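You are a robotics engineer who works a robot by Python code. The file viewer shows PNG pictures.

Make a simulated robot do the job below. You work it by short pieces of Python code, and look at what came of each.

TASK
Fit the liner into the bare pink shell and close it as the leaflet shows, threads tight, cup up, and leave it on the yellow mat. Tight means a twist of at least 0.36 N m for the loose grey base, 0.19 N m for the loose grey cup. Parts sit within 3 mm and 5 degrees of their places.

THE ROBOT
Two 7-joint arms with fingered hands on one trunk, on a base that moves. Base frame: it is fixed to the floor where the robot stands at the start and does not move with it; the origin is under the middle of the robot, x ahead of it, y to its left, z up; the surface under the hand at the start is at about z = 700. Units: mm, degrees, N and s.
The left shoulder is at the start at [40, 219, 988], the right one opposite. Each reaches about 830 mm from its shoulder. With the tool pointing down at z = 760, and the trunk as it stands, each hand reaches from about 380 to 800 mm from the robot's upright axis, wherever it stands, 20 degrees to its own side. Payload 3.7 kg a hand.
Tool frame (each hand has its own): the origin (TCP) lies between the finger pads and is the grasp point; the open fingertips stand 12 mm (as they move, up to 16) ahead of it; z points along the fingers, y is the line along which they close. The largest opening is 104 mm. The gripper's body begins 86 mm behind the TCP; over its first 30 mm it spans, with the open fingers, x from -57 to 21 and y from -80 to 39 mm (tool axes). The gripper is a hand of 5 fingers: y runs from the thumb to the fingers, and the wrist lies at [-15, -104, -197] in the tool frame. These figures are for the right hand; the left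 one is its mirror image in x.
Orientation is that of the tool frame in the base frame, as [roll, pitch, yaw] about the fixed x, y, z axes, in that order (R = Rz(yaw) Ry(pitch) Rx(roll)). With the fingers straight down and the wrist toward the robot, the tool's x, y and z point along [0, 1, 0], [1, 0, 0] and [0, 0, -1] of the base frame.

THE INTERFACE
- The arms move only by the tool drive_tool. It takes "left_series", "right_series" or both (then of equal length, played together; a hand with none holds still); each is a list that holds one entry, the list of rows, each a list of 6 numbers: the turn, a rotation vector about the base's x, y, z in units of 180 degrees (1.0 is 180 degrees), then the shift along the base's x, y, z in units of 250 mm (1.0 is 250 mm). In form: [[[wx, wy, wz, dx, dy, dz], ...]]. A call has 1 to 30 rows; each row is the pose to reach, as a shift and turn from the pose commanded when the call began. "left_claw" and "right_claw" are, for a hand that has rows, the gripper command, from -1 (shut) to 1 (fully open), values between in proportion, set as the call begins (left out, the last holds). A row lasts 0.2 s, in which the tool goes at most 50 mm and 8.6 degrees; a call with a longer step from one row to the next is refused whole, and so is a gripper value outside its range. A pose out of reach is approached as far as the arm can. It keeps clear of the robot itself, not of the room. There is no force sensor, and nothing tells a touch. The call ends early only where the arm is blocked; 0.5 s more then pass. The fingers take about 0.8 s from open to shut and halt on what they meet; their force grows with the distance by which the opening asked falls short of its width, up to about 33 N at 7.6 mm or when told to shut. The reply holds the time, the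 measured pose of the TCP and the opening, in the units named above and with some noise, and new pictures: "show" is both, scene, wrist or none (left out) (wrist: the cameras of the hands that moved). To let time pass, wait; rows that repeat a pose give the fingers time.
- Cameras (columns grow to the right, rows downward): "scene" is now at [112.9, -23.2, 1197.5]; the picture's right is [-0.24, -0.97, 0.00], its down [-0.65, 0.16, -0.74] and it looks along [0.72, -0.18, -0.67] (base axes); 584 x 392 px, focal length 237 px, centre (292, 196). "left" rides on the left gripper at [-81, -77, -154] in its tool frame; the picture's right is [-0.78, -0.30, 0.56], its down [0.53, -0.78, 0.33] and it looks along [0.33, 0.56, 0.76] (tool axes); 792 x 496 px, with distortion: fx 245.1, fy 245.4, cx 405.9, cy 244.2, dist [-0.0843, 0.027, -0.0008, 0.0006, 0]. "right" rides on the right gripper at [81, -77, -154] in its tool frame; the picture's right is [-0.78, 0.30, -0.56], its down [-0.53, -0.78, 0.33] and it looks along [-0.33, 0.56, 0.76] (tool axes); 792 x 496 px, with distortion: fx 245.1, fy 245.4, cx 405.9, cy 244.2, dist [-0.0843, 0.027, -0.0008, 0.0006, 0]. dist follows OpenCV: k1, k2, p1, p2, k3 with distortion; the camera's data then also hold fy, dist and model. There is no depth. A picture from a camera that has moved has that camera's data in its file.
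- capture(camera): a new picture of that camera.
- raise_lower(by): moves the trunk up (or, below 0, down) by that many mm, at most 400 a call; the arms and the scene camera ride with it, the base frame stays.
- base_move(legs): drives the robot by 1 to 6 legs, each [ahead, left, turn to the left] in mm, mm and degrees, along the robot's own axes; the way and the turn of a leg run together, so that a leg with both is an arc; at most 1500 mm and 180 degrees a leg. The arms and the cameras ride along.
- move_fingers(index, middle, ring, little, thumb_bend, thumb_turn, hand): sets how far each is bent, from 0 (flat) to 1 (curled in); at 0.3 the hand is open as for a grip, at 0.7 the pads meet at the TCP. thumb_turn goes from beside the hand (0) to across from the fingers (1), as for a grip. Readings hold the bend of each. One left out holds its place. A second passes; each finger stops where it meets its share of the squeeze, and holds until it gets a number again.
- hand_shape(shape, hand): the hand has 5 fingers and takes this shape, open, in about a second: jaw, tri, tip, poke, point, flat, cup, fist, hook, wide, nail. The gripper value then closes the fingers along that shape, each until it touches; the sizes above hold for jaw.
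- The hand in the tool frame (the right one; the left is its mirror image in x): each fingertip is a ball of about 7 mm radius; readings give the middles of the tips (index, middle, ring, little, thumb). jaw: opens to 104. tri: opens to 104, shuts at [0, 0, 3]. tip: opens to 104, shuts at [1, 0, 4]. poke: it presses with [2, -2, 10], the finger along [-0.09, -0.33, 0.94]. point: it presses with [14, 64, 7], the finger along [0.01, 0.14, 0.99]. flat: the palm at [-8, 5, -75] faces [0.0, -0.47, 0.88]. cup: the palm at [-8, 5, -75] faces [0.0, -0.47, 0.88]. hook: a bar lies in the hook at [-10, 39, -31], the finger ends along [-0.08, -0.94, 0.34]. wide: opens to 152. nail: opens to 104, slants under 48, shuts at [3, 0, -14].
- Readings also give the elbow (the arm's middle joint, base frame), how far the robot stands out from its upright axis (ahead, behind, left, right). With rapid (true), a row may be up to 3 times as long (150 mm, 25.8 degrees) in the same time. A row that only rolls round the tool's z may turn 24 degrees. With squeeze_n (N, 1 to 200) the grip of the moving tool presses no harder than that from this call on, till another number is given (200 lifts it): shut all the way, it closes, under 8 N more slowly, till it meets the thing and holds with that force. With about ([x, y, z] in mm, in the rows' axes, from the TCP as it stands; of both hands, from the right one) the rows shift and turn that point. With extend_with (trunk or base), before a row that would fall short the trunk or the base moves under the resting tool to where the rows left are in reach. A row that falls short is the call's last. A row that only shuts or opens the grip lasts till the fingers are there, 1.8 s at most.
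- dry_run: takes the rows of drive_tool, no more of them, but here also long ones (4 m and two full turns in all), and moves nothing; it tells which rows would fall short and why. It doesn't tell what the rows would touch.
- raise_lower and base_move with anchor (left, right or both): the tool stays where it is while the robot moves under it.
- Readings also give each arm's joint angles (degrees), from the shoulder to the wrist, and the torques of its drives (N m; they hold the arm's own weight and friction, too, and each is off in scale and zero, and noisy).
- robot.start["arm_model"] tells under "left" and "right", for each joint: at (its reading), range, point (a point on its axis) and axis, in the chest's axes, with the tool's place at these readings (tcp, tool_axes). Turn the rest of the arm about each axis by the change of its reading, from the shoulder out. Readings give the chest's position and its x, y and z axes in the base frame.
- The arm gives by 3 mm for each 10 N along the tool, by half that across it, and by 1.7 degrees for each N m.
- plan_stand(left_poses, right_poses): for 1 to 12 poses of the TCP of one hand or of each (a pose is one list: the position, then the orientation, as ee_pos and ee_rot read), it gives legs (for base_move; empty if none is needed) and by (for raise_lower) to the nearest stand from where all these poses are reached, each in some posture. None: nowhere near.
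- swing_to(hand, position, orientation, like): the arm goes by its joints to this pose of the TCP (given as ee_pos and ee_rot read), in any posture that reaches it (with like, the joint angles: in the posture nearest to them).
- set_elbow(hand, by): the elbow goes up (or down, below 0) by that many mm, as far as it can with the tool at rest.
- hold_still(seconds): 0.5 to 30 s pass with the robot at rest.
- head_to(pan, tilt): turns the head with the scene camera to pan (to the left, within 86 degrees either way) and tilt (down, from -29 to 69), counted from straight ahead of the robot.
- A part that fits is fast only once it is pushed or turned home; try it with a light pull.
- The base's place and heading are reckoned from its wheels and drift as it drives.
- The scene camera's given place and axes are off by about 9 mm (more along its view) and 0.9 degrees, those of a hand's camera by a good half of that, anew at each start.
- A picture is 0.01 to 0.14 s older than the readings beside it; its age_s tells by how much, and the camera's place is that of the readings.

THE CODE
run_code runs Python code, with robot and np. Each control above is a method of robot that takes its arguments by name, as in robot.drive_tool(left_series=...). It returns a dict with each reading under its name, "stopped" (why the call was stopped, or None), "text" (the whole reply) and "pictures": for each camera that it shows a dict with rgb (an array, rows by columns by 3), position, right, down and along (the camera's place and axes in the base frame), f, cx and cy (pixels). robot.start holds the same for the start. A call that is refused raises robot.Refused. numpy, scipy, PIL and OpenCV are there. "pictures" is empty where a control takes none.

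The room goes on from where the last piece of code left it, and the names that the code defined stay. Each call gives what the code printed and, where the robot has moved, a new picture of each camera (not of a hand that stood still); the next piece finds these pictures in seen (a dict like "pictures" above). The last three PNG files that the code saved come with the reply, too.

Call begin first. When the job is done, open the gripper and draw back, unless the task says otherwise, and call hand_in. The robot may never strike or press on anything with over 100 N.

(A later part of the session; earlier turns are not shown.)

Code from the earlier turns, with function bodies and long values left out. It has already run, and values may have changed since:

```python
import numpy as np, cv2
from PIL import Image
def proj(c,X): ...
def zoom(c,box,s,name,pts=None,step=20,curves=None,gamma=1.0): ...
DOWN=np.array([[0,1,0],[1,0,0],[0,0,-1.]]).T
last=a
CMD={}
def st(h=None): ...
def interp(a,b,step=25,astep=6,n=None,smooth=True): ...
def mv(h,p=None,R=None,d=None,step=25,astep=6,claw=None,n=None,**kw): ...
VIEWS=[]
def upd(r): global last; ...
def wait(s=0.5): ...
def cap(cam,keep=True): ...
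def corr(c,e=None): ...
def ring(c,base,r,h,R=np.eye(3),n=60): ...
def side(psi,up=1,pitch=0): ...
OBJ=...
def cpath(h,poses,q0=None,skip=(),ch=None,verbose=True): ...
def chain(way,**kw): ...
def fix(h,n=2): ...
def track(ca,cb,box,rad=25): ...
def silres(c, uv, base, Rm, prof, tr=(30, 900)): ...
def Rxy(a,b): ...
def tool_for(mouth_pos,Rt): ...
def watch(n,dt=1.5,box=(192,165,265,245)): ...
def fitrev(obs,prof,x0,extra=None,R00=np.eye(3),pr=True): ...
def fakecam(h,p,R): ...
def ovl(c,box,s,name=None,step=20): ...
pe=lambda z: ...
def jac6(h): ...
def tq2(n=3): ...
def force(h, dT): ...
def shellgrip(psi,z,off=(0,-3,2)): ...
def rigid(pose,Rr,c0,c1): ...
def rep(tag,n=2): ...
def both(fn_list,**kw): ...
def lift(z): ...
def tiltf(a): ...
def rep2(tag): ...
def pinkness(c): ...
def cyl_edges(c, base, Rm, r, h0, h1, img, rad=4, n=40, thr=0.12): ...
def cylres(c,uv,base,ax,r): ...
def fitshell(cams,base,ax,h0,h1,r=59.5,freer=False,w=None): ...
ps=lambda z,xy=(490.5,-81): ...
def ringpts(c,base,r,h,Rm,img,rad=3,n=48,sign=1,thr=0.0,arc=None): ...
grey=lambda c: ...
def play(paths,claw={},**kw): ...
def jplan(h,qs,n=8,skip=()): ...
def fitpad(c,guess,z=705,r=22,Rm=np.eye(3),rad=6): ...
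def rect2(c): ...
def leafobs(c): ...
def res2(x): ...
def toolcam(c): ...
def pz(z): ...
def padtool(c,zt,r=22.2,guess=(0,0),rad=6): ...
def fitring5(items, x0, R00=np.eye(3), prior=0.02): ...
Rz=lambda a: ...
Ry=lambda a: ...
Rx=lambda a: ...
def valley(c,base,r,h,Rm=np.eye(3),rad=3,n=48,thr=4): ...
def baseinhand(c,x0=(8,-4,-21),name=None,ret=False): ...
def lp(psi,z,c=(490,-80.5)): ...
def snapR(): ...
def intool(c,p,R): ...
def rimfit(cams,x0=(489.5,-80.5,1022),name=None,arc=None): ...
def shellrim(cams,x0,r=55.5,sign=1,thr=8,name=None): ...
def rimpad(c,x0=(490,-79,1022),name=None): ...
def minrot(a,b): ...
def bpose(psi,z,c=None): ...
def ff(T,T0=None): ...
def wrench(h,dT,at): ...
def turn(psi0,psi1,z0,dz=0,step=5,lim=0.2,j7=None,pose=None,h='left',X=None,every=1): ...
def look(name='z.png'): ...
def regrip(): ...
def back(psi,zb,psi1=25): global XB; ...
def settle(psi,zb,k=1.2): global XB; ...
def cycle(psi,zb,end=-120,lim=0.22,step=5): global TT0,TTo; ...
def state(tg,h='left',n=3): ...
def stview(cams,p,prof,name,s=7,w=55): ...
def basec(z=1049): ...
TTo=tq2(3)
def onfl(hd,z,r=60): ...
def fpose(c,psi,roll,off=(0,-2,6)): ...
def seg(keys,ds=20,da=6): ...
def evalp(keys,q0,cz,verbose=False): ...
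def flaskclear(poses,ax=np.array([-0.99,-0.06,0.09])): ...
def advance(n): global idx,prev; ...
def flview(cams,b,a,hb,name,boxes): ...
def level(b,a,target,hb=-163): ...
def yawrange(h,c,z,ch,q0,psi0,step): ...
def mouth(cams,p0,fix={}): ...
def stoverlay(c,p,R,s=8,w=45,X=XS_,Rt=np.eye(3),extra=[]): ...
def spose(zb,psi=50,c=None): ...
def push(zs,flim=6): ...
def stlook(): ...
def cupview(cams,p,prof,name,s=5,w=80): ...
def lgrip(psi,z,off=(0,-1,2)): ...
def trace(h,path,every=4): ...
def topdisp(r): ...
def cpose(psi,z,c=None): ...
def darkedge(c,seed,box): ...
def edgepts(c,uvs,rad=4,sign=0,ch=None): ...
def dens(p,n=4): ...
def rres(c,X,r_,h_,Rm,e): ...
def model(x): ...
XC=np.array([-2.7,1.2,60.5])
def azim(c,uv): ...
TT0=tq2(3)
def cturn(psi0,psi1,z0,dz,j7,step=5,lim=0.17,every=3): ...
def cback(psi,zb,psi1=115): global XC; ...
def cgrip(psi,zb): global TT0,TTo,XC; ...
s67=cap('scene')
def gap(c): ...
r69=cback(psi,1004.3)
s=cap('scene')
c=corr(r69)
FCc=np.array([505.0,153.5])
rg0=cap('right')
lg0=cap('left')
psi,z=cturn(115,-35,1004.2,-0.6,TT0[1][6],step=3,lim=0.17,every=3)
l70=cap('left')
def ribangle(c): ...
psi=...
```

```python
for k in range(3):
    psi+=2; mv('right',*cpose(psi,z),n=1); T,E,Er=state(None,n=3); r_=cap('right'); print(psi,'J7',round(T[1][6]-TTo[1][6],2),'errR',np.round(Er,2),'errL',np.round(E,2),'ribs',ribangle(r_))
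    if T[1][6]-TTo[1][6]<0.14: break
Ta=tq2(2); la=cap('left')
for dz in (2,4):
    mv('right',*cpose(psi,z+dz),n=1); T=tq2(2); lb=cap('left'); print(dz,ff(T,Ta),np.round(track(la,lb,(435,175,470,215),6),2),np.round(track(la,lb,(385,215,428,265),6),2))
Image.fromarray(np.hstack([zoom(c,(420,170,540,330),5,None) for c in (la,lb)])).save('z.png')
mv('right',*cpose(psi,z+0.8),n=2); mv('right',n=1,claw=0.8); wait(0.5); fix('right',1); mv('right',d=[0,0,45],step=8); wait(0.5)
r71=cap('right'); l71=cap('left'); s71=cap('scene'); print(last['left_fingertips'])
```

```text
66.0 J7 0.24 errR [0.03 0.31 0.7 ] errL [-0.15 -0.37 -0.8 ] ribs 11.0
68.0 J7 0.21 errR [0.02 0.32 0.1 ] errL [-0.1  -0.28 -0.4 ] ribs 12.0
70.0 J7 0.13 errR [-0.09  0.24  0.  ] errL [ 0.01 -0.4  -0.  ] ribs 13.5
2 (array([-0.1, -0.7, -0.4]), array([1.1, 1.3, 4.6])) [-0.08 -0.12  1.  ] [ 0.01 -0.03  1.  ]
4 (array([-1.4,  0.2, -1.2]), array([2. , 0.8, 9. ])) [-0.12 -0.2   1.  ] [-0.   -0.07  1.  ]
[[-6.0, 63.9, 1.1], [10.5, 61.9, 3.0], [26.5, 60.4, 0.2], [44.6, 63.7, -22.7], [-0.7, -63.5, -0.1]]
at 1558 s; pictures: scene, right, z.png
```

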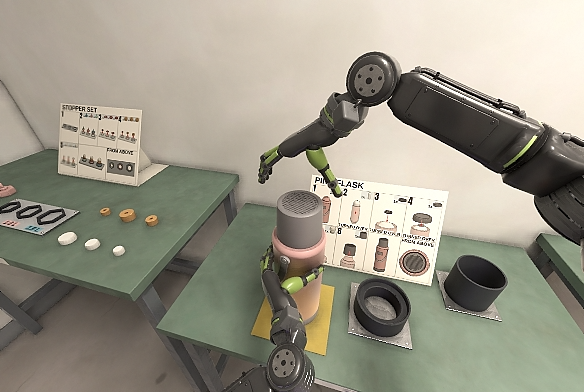

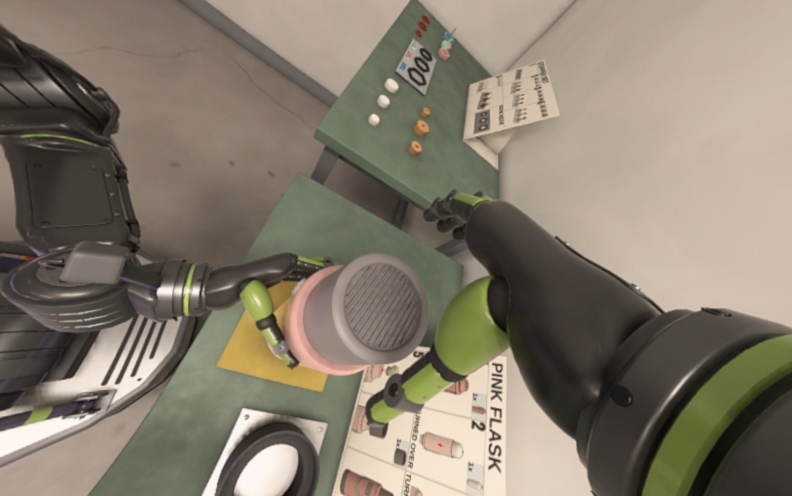

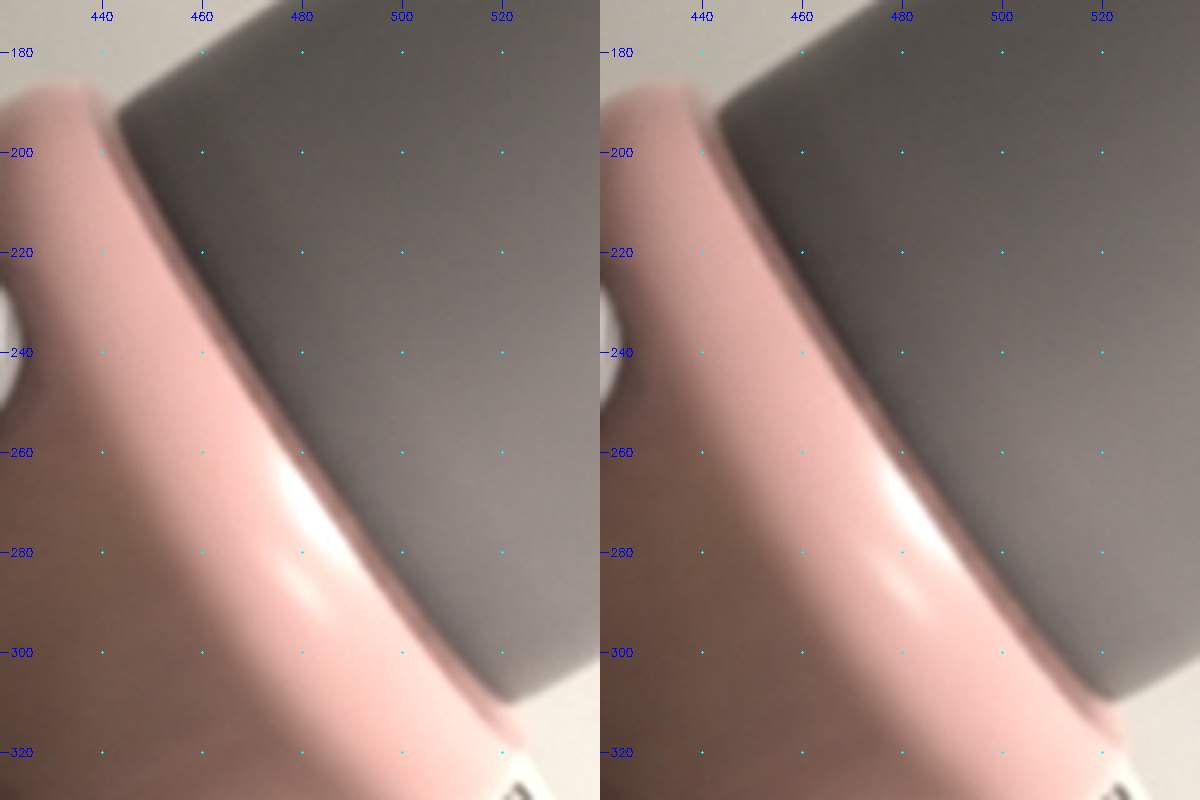

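```python
import inspect
print(CMD)
st()
```

```text
{'left': (array([498.84, 158.47, 928.  ]), array([[-0.  ,  0.5 ,  0.87],
       [ 0.  ,  0.87, -0.5 ],
       [-1.  , -0.  ,  0.  ]])), 'right': (array([ 505.4,  155. , 1113.4]), array([[-0.94,  0.34, -0.  ],
       [ 0.34,  0.94, -0.  ],
       [ 0.  , -0.  , -1.  ]]))}
left pos [495.5 159.7 928.8] rpy [31.7 89.7  1.7] w 112.1 err [-3.34  1.23  0.8 ] [ 0.01 -0.3  -0.  ] 
   q [13.8, 10.0, -55.6, 109.5, 115.3, 67.7, -19.7] tq [6.68, -2.27, 1.72, 7.19, -0.9, -0.04, -0.03] bend [0.27, 0.28, 0.29, 0.21, 0.37, 0.97] elbow [123.3, 408.1, 839.7]
right pos [ 506.3  156.7 1111.7] rpy [-179.9   -0.2  160. ] w 137.0 err [ 0.9  1.7 -1.7] [-0. -0. -0.] 
   q [102.8, 24.2, -77.6, 81.8, 105.3, -72.4, -8.9] tq [16.55, 0.82, 4.93, -1.07, 0.25, 0.82, 0.05] bend [0.2, 0.21, 0.19, 0.09, 0.0, 1.0] elbow [328.8, -178.2, 1213.2]
at 1558 s; pictures: none, as the robot has not moved
```

```python
fix('right',1)
p0,R0=CMD['right']
path=chain([(p0,R0),(p0+[0,0,25],R0),(np.array([460,0,1137.]),Rz(30)@DOWN)]) if False else None
a=interp((p0,R0),(p0+[0,0,25],R0),25,6,None)
b=interp(a[-1],(np.array([460,0,1137.]),Rz(30)@DOWN),25,6,None)
print(len(a),len(b))
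cpath('right',a+b)
print(OBJ)
```

```text
1 9
right end q [113.  51. -82. 109.  94. -78.  32.] margin (35, 4) ikerr 0.001 {'flask': (72, 'thumb')}
{'lholder': (553, -366, 60, 700, 810), 'holder': (491, -81.5, 70, 700, 756), 'flask': (500, 154, 62, 700, 1063)}
at 1558 s; pictures: scene
```

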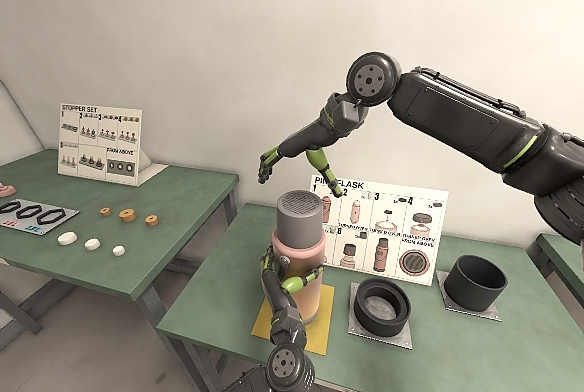

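```python
r=play({'right':a+b}); print(r['stopped'])
fix('left',2)
c0=cap('scene')
r=mv('left',n=2,claw=0.78); print(r['stopped']); st('left')
wait(0.6)
r=mv('left',n=3,claw=0.88); st('left')
r=mv('left',n=3,claw=1.0); wait(0.6); st('left')
```

```text
None
None
left pos [496.8 160.5 928.1] rpy [  7.6  89.7 -22.5] w 136.4 err [ 1.5   0.95 -0.8 ] [-0.12  0.02 -0.1 ] 
   q [13.7, 10.3, -55.4, 109.7, 115.6, 67.6, -19.5] tq [6.67, -1.99, 2.39, 6.92, -0.91, -0.22, -0.23] bend [0.21, 0.21, 0.19, 0.09, 0.0, 1.0] elbow [125.0, 410.5, 841.3]
left pos [496.8 160.4 928.2] rpy [  7.6  89.7 -22.5] w 144.0 err [ 1.5   0.85 -0.7 ] [-0.12  0.02 -0.1 ] 
   q [13.7, 10.3, -55.4, 109.7, 115.6, 67.6, -19.5] tq [7.08, -2.54, 2.15, 6.97, -1.0, -0.15, -0.16] bend [0.18, 0.19, 0.16, 0.05, 0.0, 1.0] elbow [125.0, 410.5, 841.3]
left pos [496.8 160.4 928.1] rpy [  7.6  89.7 -22.5] w 151.6 err [ 1.5   0.85 -0.8 ] [-0.12  0.02 -0.1 ] 
   q [13.7, 10.3, -55.4, 109.7, 115.6, 67.6, -19.5] tq [6.83, -2.43, 2.07, 6.72, -0.97, -0.12, -0.2] bend [0.14, 0.16, 0.13, 0.0, 0.0, 1.0] elbow [125.0, 410.5, 841.3]
at 1567 s; pictures: scene, right, left
```

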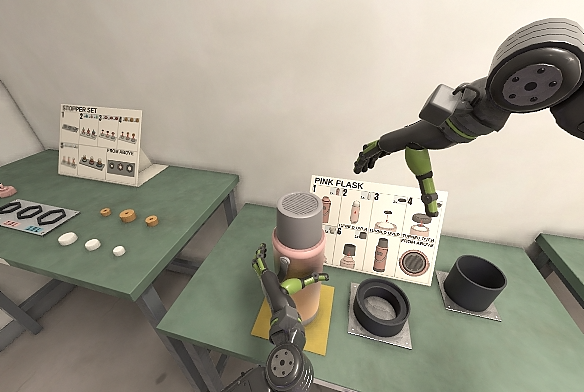

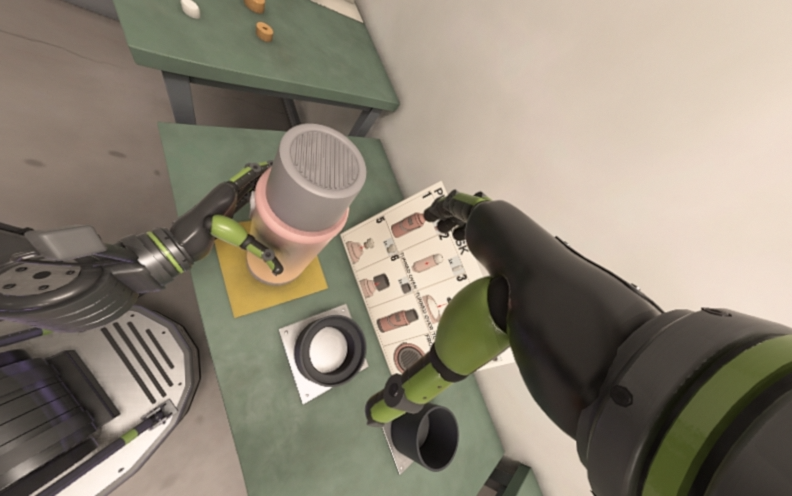

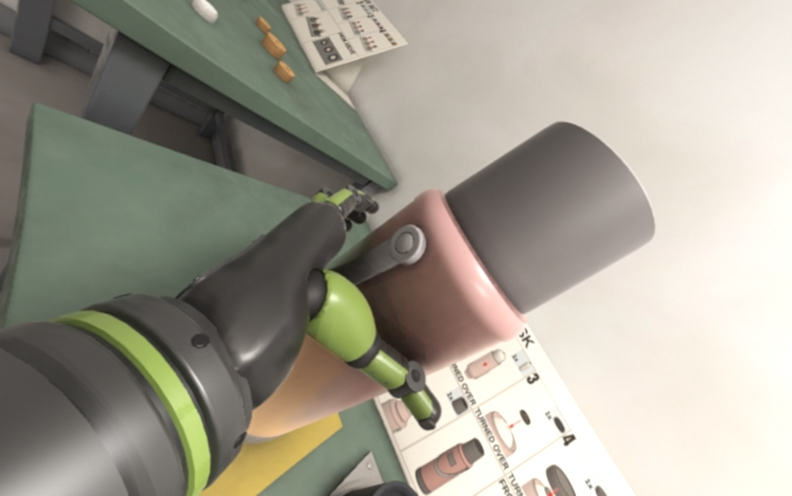

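```python
fix('left',1)
p0,R0=CMD['left']; z=R0[:,2].copy(); z[2]=0; z/=np.linalg.norm(z)
a=interp((p0,R0),(p0-40*z,R0),10,6,None)
b=interp(a[-1],(p0-95*z+[0,4,0],side(-42,-1)),15,3,None)
c=interp(b[-1],(np.array([422,344,953.]),side(-45,-1)),25,3,None)
print(b[-1][0])
q=cpath('left',a,skip=('flask',))
q=cpath('left',b,q0=q,skip=('flask',))
q=cpath('left',c,q0=q)
```

```text
[414.61 212.04 928.1 ]
left end q [  9.  15. -56. 116. 113.  69. -19.] margin (28, 4) ikerr 0.001 {'table': (74, 'upper'), 'flask': (62, 'wrist')}
left end q [  4.  32. -56. 129. 118.  60. -14.] margin (15, 4) ikerr 0.001 {'table': (75, 'upper')}
left end q [ -3.  63. -41. 135. 124.  50.   9.] margin (9, 4) ikerr 0.001 {'flask': (61, 'fing')}
at 1568 s; pictures: scene
```

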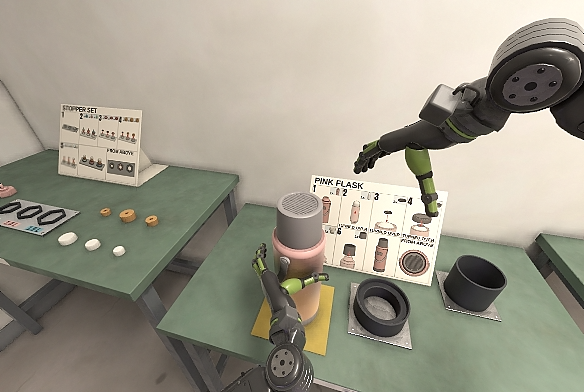

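```python
r=play({'left':a}); print(r['stopped'])
r=play({'left':b}); print(r['stopped']); st('left')
```

```text
None
None
left pos [414.6 213.  929.6] rpy [ -79.5   89.8 -121.4] w 151.6 err [-0.01  0.96  1.5 ] [-0.17  0.1   0.1 ] 
   q [3.8, 32.2, -56.3, 129.5, 118.7, 60.2, -14.8] tq [4.0, 1.73, 2.39, 6.79, -0.95, 0.0, -0.19] bend [0.14, 0.16, 0.13, 0.0, 0.0, 1.0] elbow [64.8, 522.4, 869.5]
at 1571 s; pictures: scene, left
```

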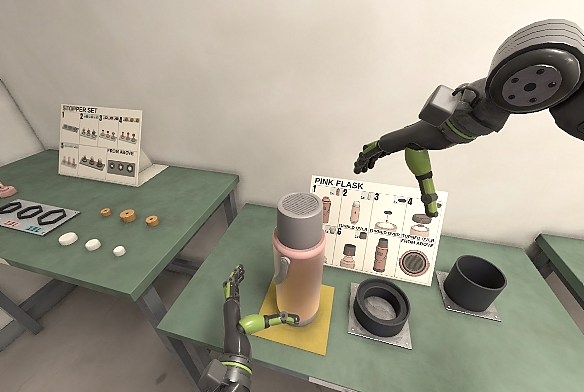

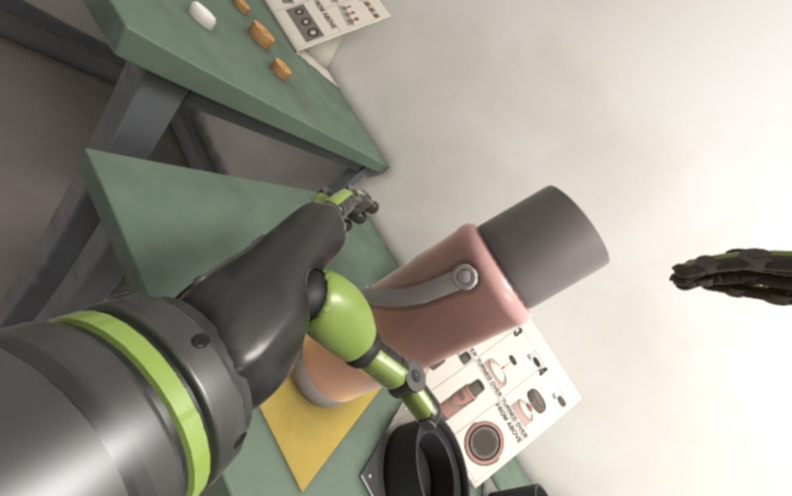

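```python
r=play({'left':c}); print(r['stopped']); wait(2.0)
s1=cap('scene'); l1=cap('left'); r1=cap('right')
from PIL import Image
def crop(cm,box,k,name):
    im=Image.fromarray(cm['rgb']).crop(box); im=im.resize((im.width*k,im.height*k),Image.LANCZOS); im.save(name)
crop(s1,(230,160,520,392),4,'fin_scene.png')
crop(r1,(180,90,500,490),3,'fin_right.png')
st()
```

```text
None
left pos [422.4 344.2 956. ] rpy [ -95.5   89.7 -140.8] w 151.6 err [0.4 0.2 3. ] [-0.19  0.23 -0.3 ] 
   q [-2.1, 63.7, -41.8, 135.6, 124.9, 50.2, 9.1] tq [4.06, 8.92, 4.4, 6.0, -0.88, 0.43, -0.22] bend [0.14, 0.16, 0.13, 0.0, 0.0, 1.0] elbow [47.1, 646.3, 992.3]
right pos [ 458.5    1.6 1138.7] rpy [-179.8    0.1  120. ] w 137.0 err [-1.5  1.6  1.7] [-0.19  0.12 -0.  ] 
   q [113.8, 51.1, -82.0, 109.3, 93.9, -78.2, 32.5] tq [12.51, -2.94, 4.61, -2.24, -0.25, 0.68, 0.05] bend [0.2, 0.21, 0.19, 0.09, 0.0, 1.0] elbow [237.5, -301.5, 1233.6]
at 1575 s; pictures: scene, left, fin_scene.png, fin_right.png
```

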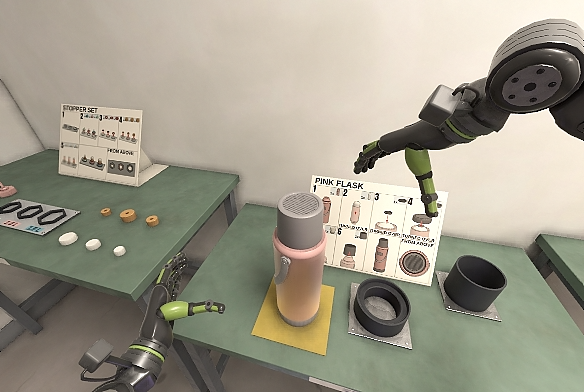

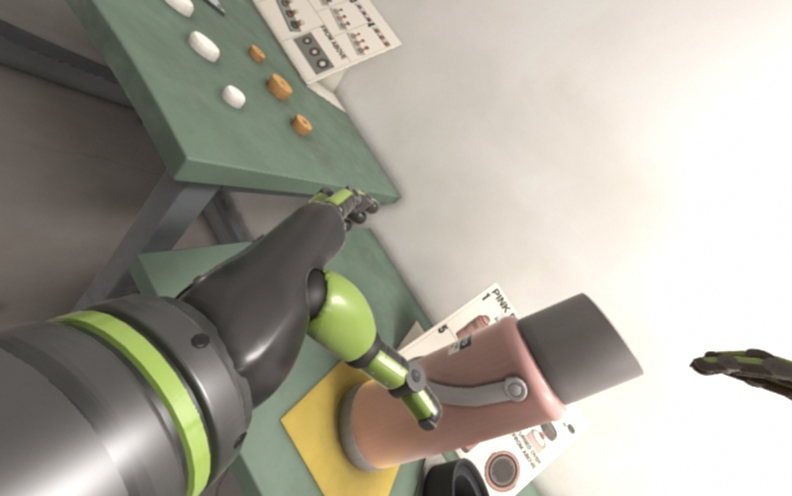

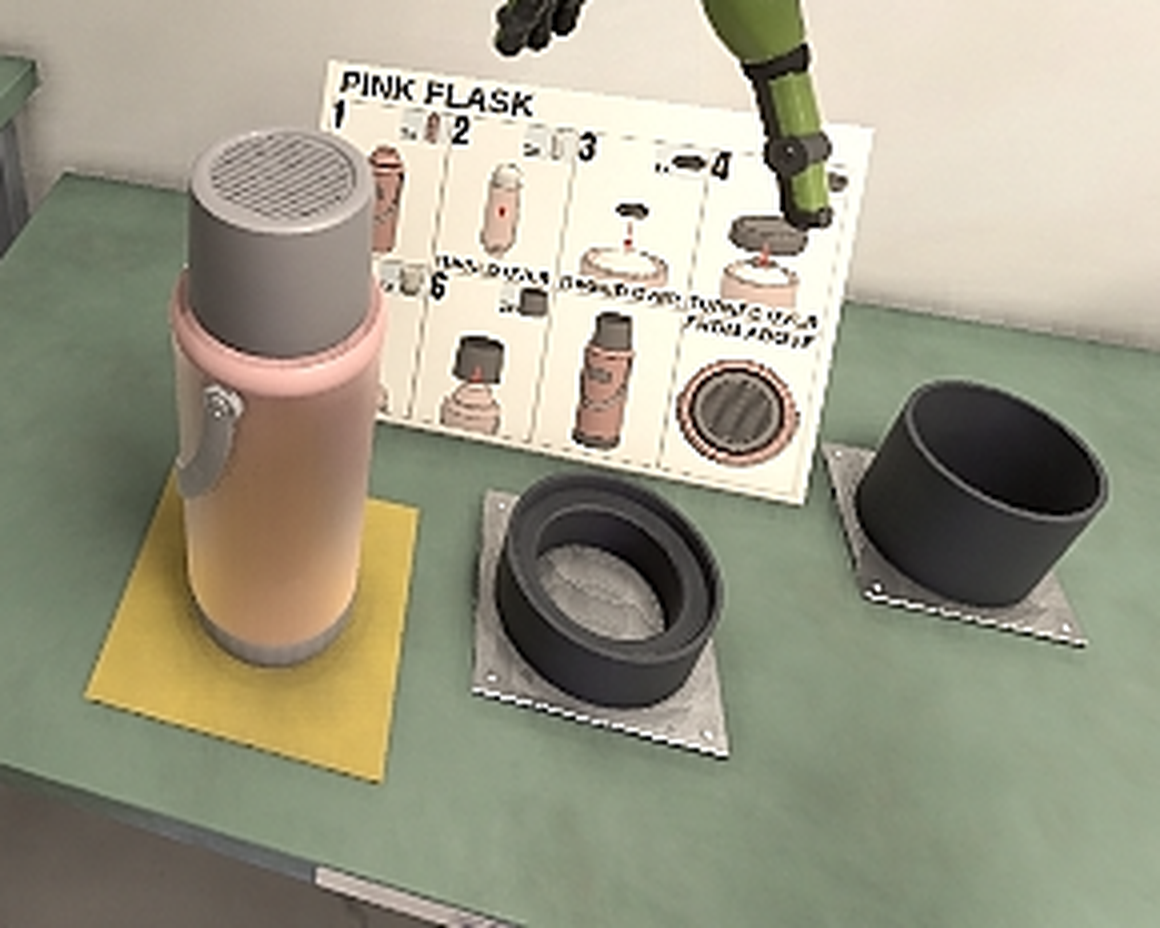

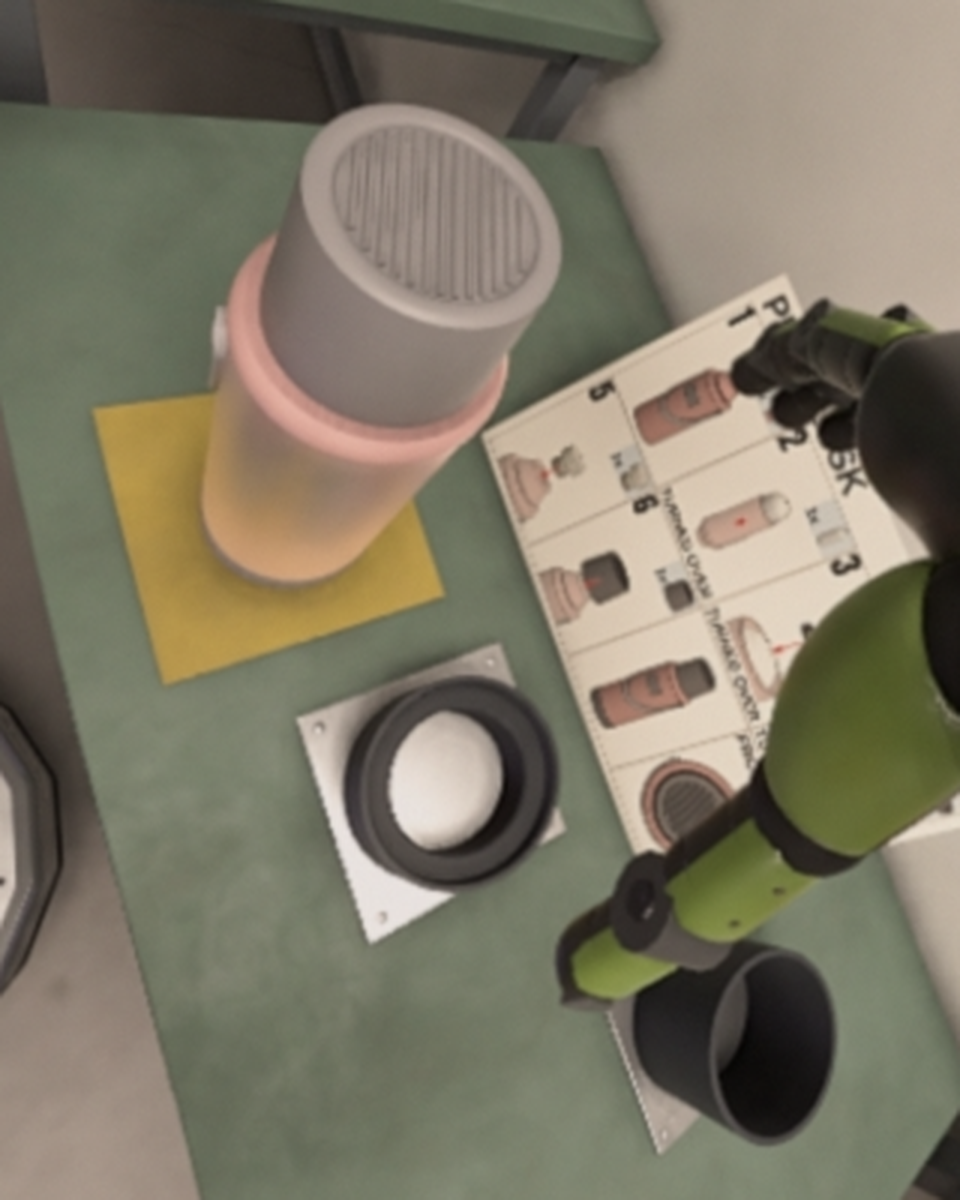

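```python
r=robot.head_to(pan=-25,tilt=55); upd(r)
s2=cap('scene')
Image.fromarray(s2['rgb']).resize((584*3,392*3),Image.LANCZOS).save('fin_label.png')
```

```text
at 1577 s; pictures: scene, fin_label.png
```

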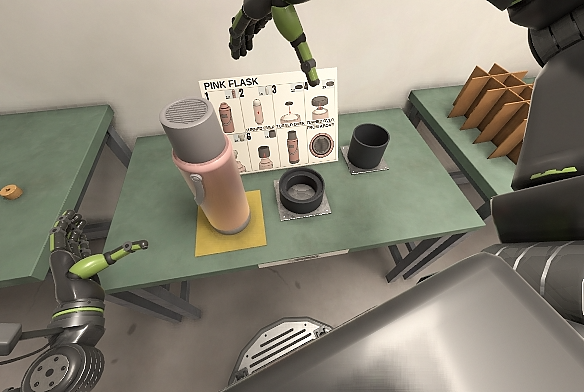

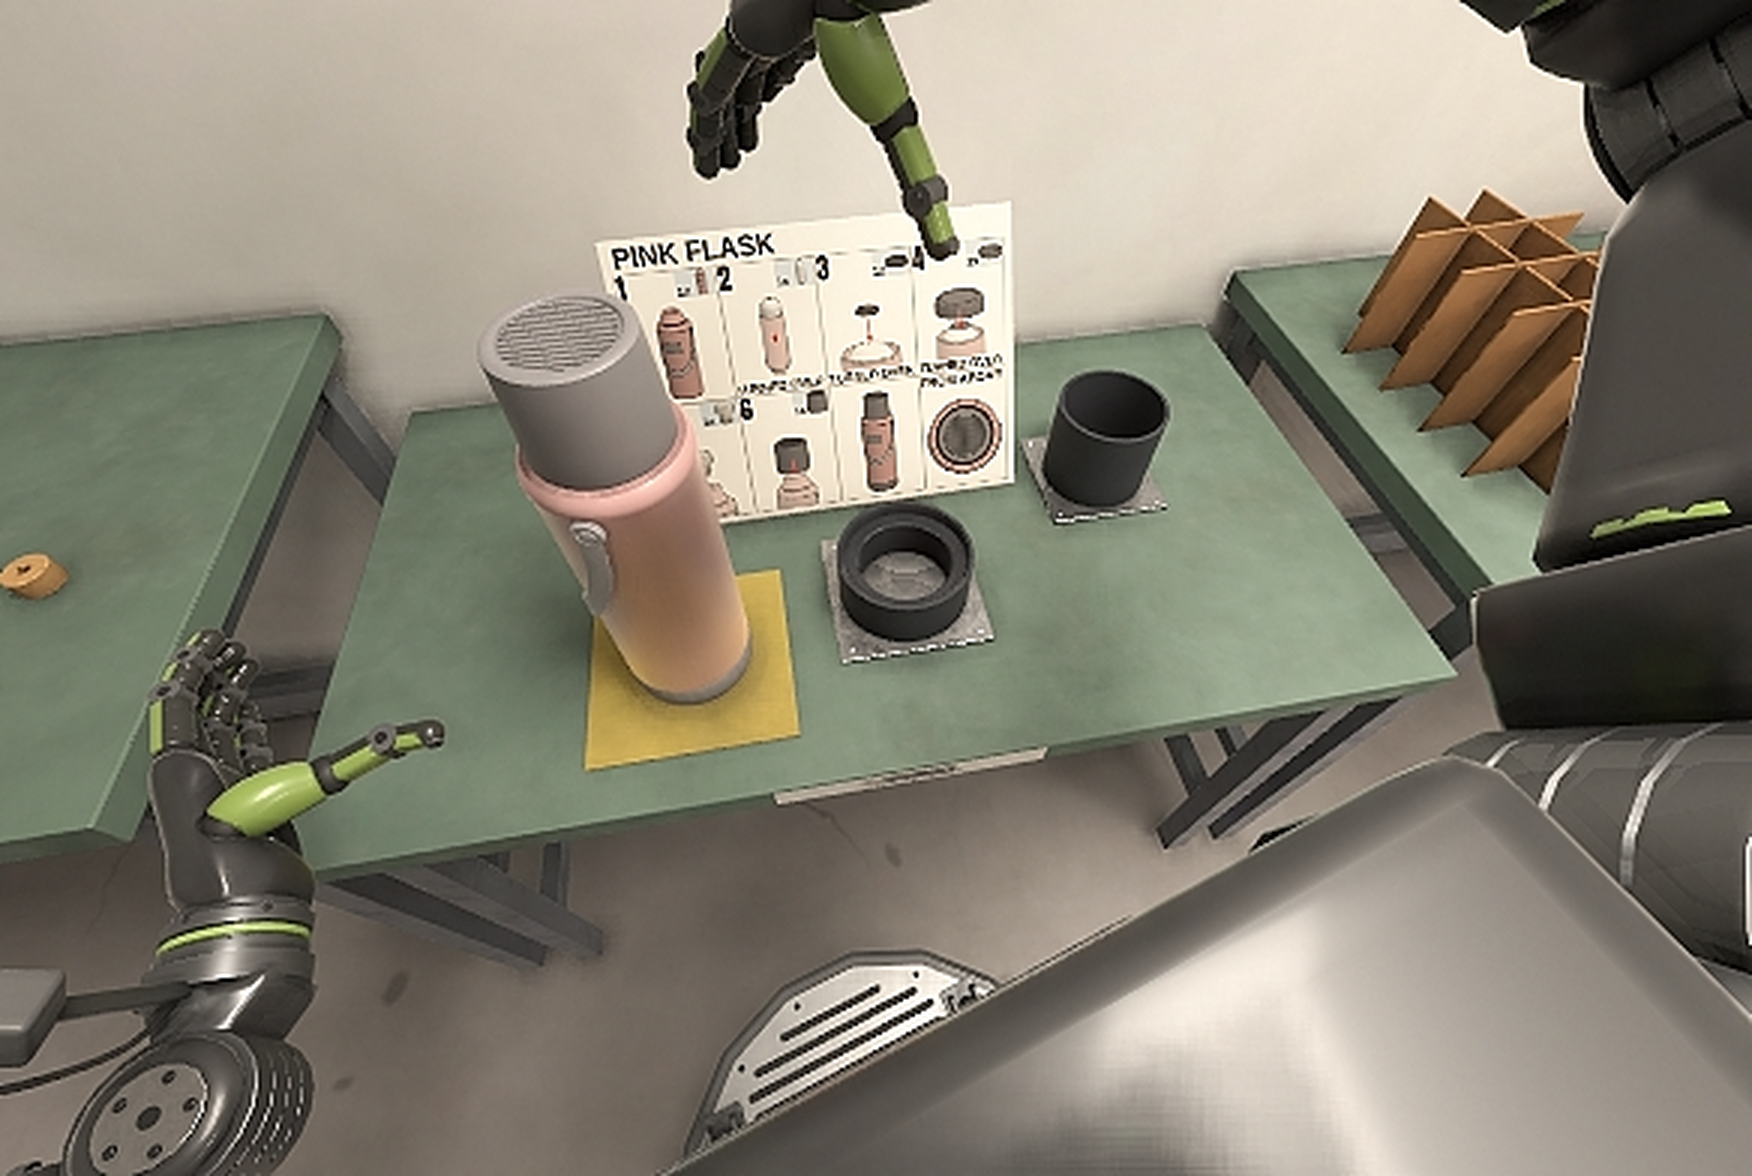

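```python
import cv2
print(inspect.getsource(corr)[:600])
def projc(c,P):
    P=np.atleast_2d(P)-np.array(c['position'],float)
    x=P@np.array(c['right']); y=P@np.array(c['down']); z=P@np.array(c['along'])
    xn,yn=x/z,y/z
    if c.get('dist') is not None:
        k1,k2,p1,p2,k3=c['dist']; r2=xn**2+yn**2; f=1+k1*r2+k2*r2**2
        xn,yn=xn*f,yn*f
    return np.c_[c['cx']+c['f']*xn,c['cy']+c['f']*yn],z
def ray(c,u,v,z):
    d=np.array(c['along'])+np.array(c['right'])*(u-c['cx'])/c['f']+np.array(c['down'])*(v-c['cy'])/c['f']
    p=np.array(c['position'],float); return p+d*(z-p[2])/d[2]
A=ray(s2,777/3,794/3,700); B=ray(s2,1045/3,749/3,700); print(A,B)
cands=[]
allv=list(VIEWS)+[dict(v,cam=k,id=-1) for k,v in robot.start['pictures'].items()]
for c in allv:
    uv,z=projc(c,np.array([A,B,A-[0,0,30],B-[0,0,30]]))
    H,W=c['rgb'].shape[:2]
    if (z>50).all() and (uv[:,0]>0).all() and (uv[:,0]<W).all() and (uv[:,1]>0).all() and (uv[:,1]<H).all():
        e1=uv[1]-uv[0]; e2=uv[2]-uv[0]
        area=-(e1[0]*e2[1]-e1[1]*e2[0])
        cands.append((round(-area),c.get('id'),c['cam']))
cands.sort(reverse=True); print(cands[:10])
rows=[]
for ar,i,cam in cands[:8]:
    c=[v for v in allv if v.get('id')==i and v['cam']==cam][0]
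    s,t=np.meshgrid(np.linspace(-0.1,1.1,900),np.linspace(-15,50,200))
    P=A[None]+(B-A)[None]*s.reshape(-1,1)-np.array([0,0,1.])[None]*t.reshape(-1,1)
    uv,z=projc(c,P)
    rows.append(cv2.remap(c['rgb'],uv[:,0].reshape(s.shape).astype('f4'),uv[:,1].reshape(s.shape).astype('f4'),cv2.INTER_CUBIC))
if rows: Image.fromarray(np.vstack(rows)).save('label_views.png')
Image.fromarray(robot.start['pictures']['scene']['rgb']).resize((584*2,392*2),Image.LANCZOS).save('start_scene.png')
```

```text
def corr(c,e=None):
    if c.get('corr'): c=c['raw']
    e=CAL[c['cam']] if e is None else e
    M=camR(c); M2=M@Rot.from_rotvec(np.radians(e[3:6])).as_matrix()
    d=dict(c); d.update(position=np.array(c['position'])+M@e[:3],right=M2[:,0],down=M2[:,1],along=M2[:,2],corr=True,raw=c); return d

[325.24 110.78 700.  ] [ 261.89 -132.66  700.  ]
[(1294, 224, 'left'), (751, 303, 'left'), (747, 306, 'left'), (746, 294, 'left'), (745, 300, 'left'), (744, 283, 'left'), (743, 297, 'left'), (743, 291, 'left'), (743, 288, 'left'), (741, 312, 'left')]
at 1577 s; pictures: label_views.png, start_scene.png
```

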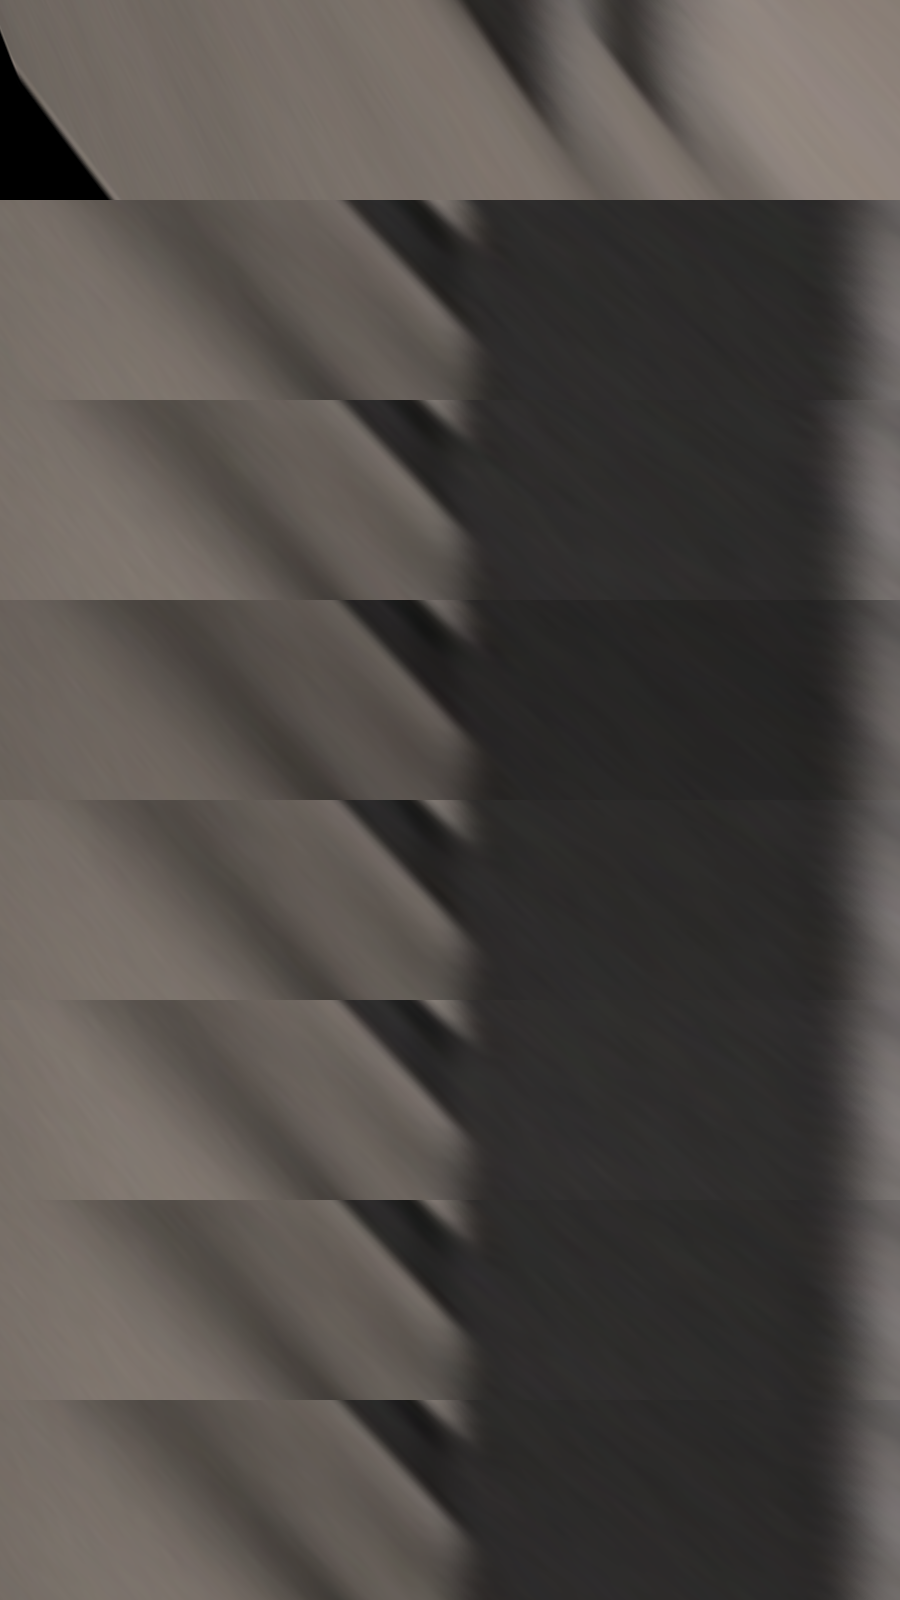

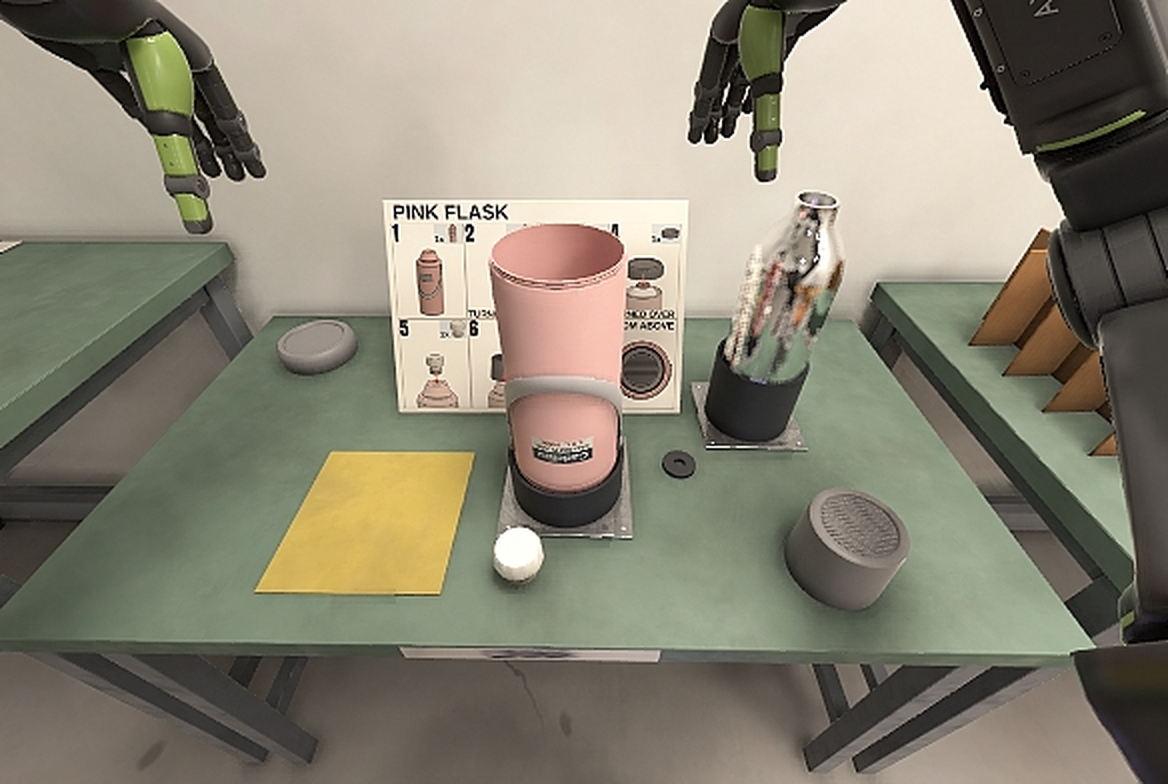

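```python
im=robot.start['pictures']['scene']['rgb']
src=np.float32([[400/2,646/2],[660/2,649/2],[660/2,662/2],[402/2,659/2]])-0.25
dst=np.float32([[50,40],[950,40],[950,180],[50,180]])
w1=cv2.warpPerspective(im,cv2.getPerspectiveTransform(src,dst),(1000,220),flags=cv2.INTER_CUBIC)
src=np.float32([[776/3,794/3],[1045/3,748/3],[1044/3,758/3],[779/3,805/3]])-0.33
w2=cv2.warpPerspective(s2['rgb'],cv2.getPerspectiveTransform(src,dst),(1000,220),flags=cv2.INTER_CUBIC)
Image.fromarray(np.vstack([w1,w2])).save('label2.png')
r=robot.head_to(pan=0,tilt=35); upd(r)
wait(3.0)
s3=cap('scene')
d=np.abs(s3['rgb'][190:330,268:332].astype(float)-s1['rgb'][190:330,268:332].astype(float)).mean(); print('flask region change',d)
crop(s3,(240,175,350,360),6,'fin_flask.png')
```

```text
flask region change 7.179613095238095
at 1581 s; pictures: scene, label2.png, fin_flask.png
```

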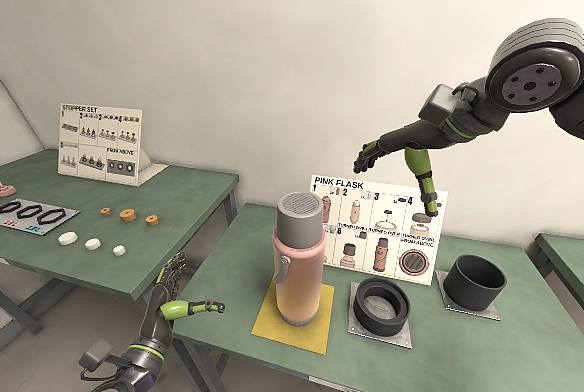

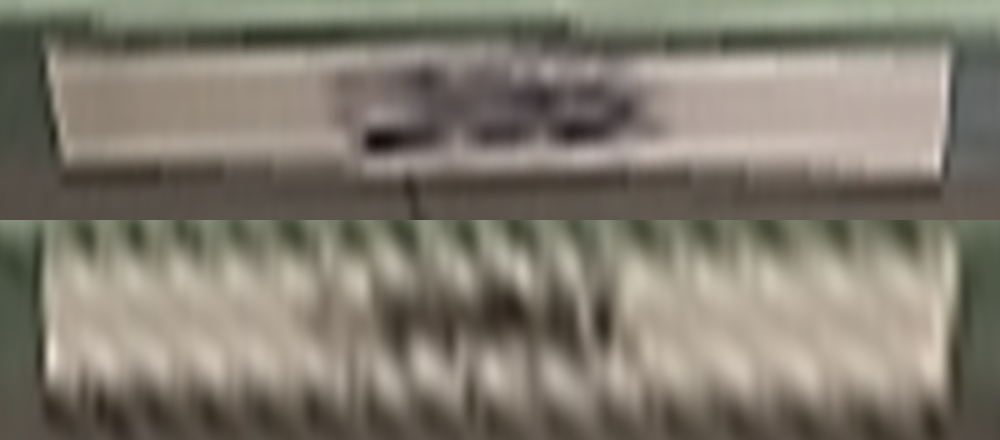

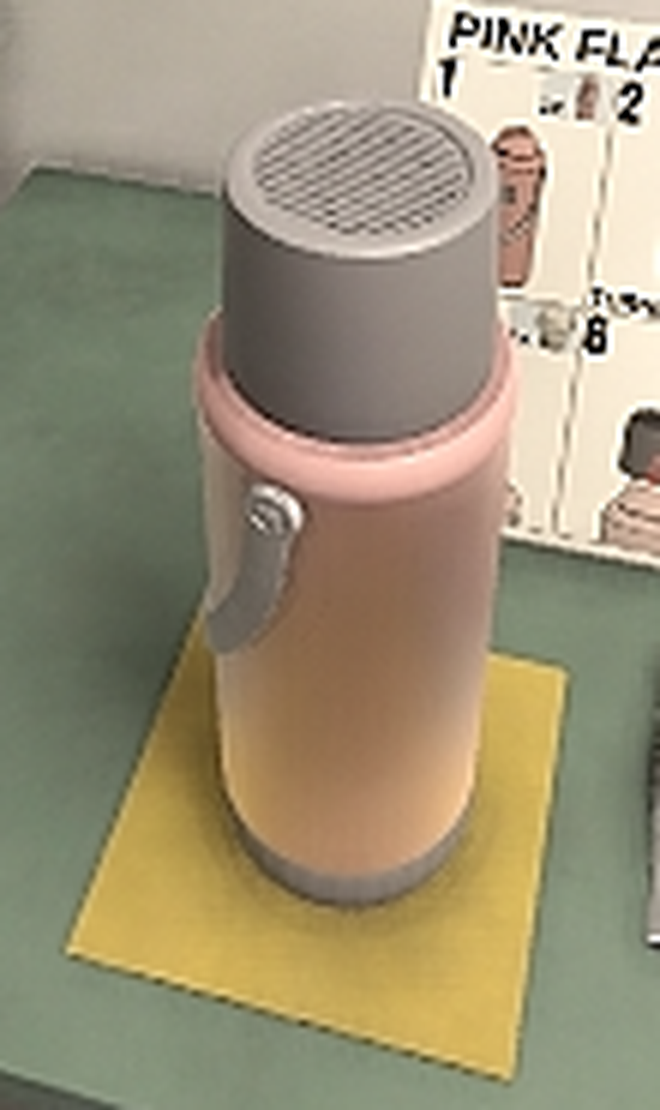

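Request:
hand_in()

```text
Handed in.
```

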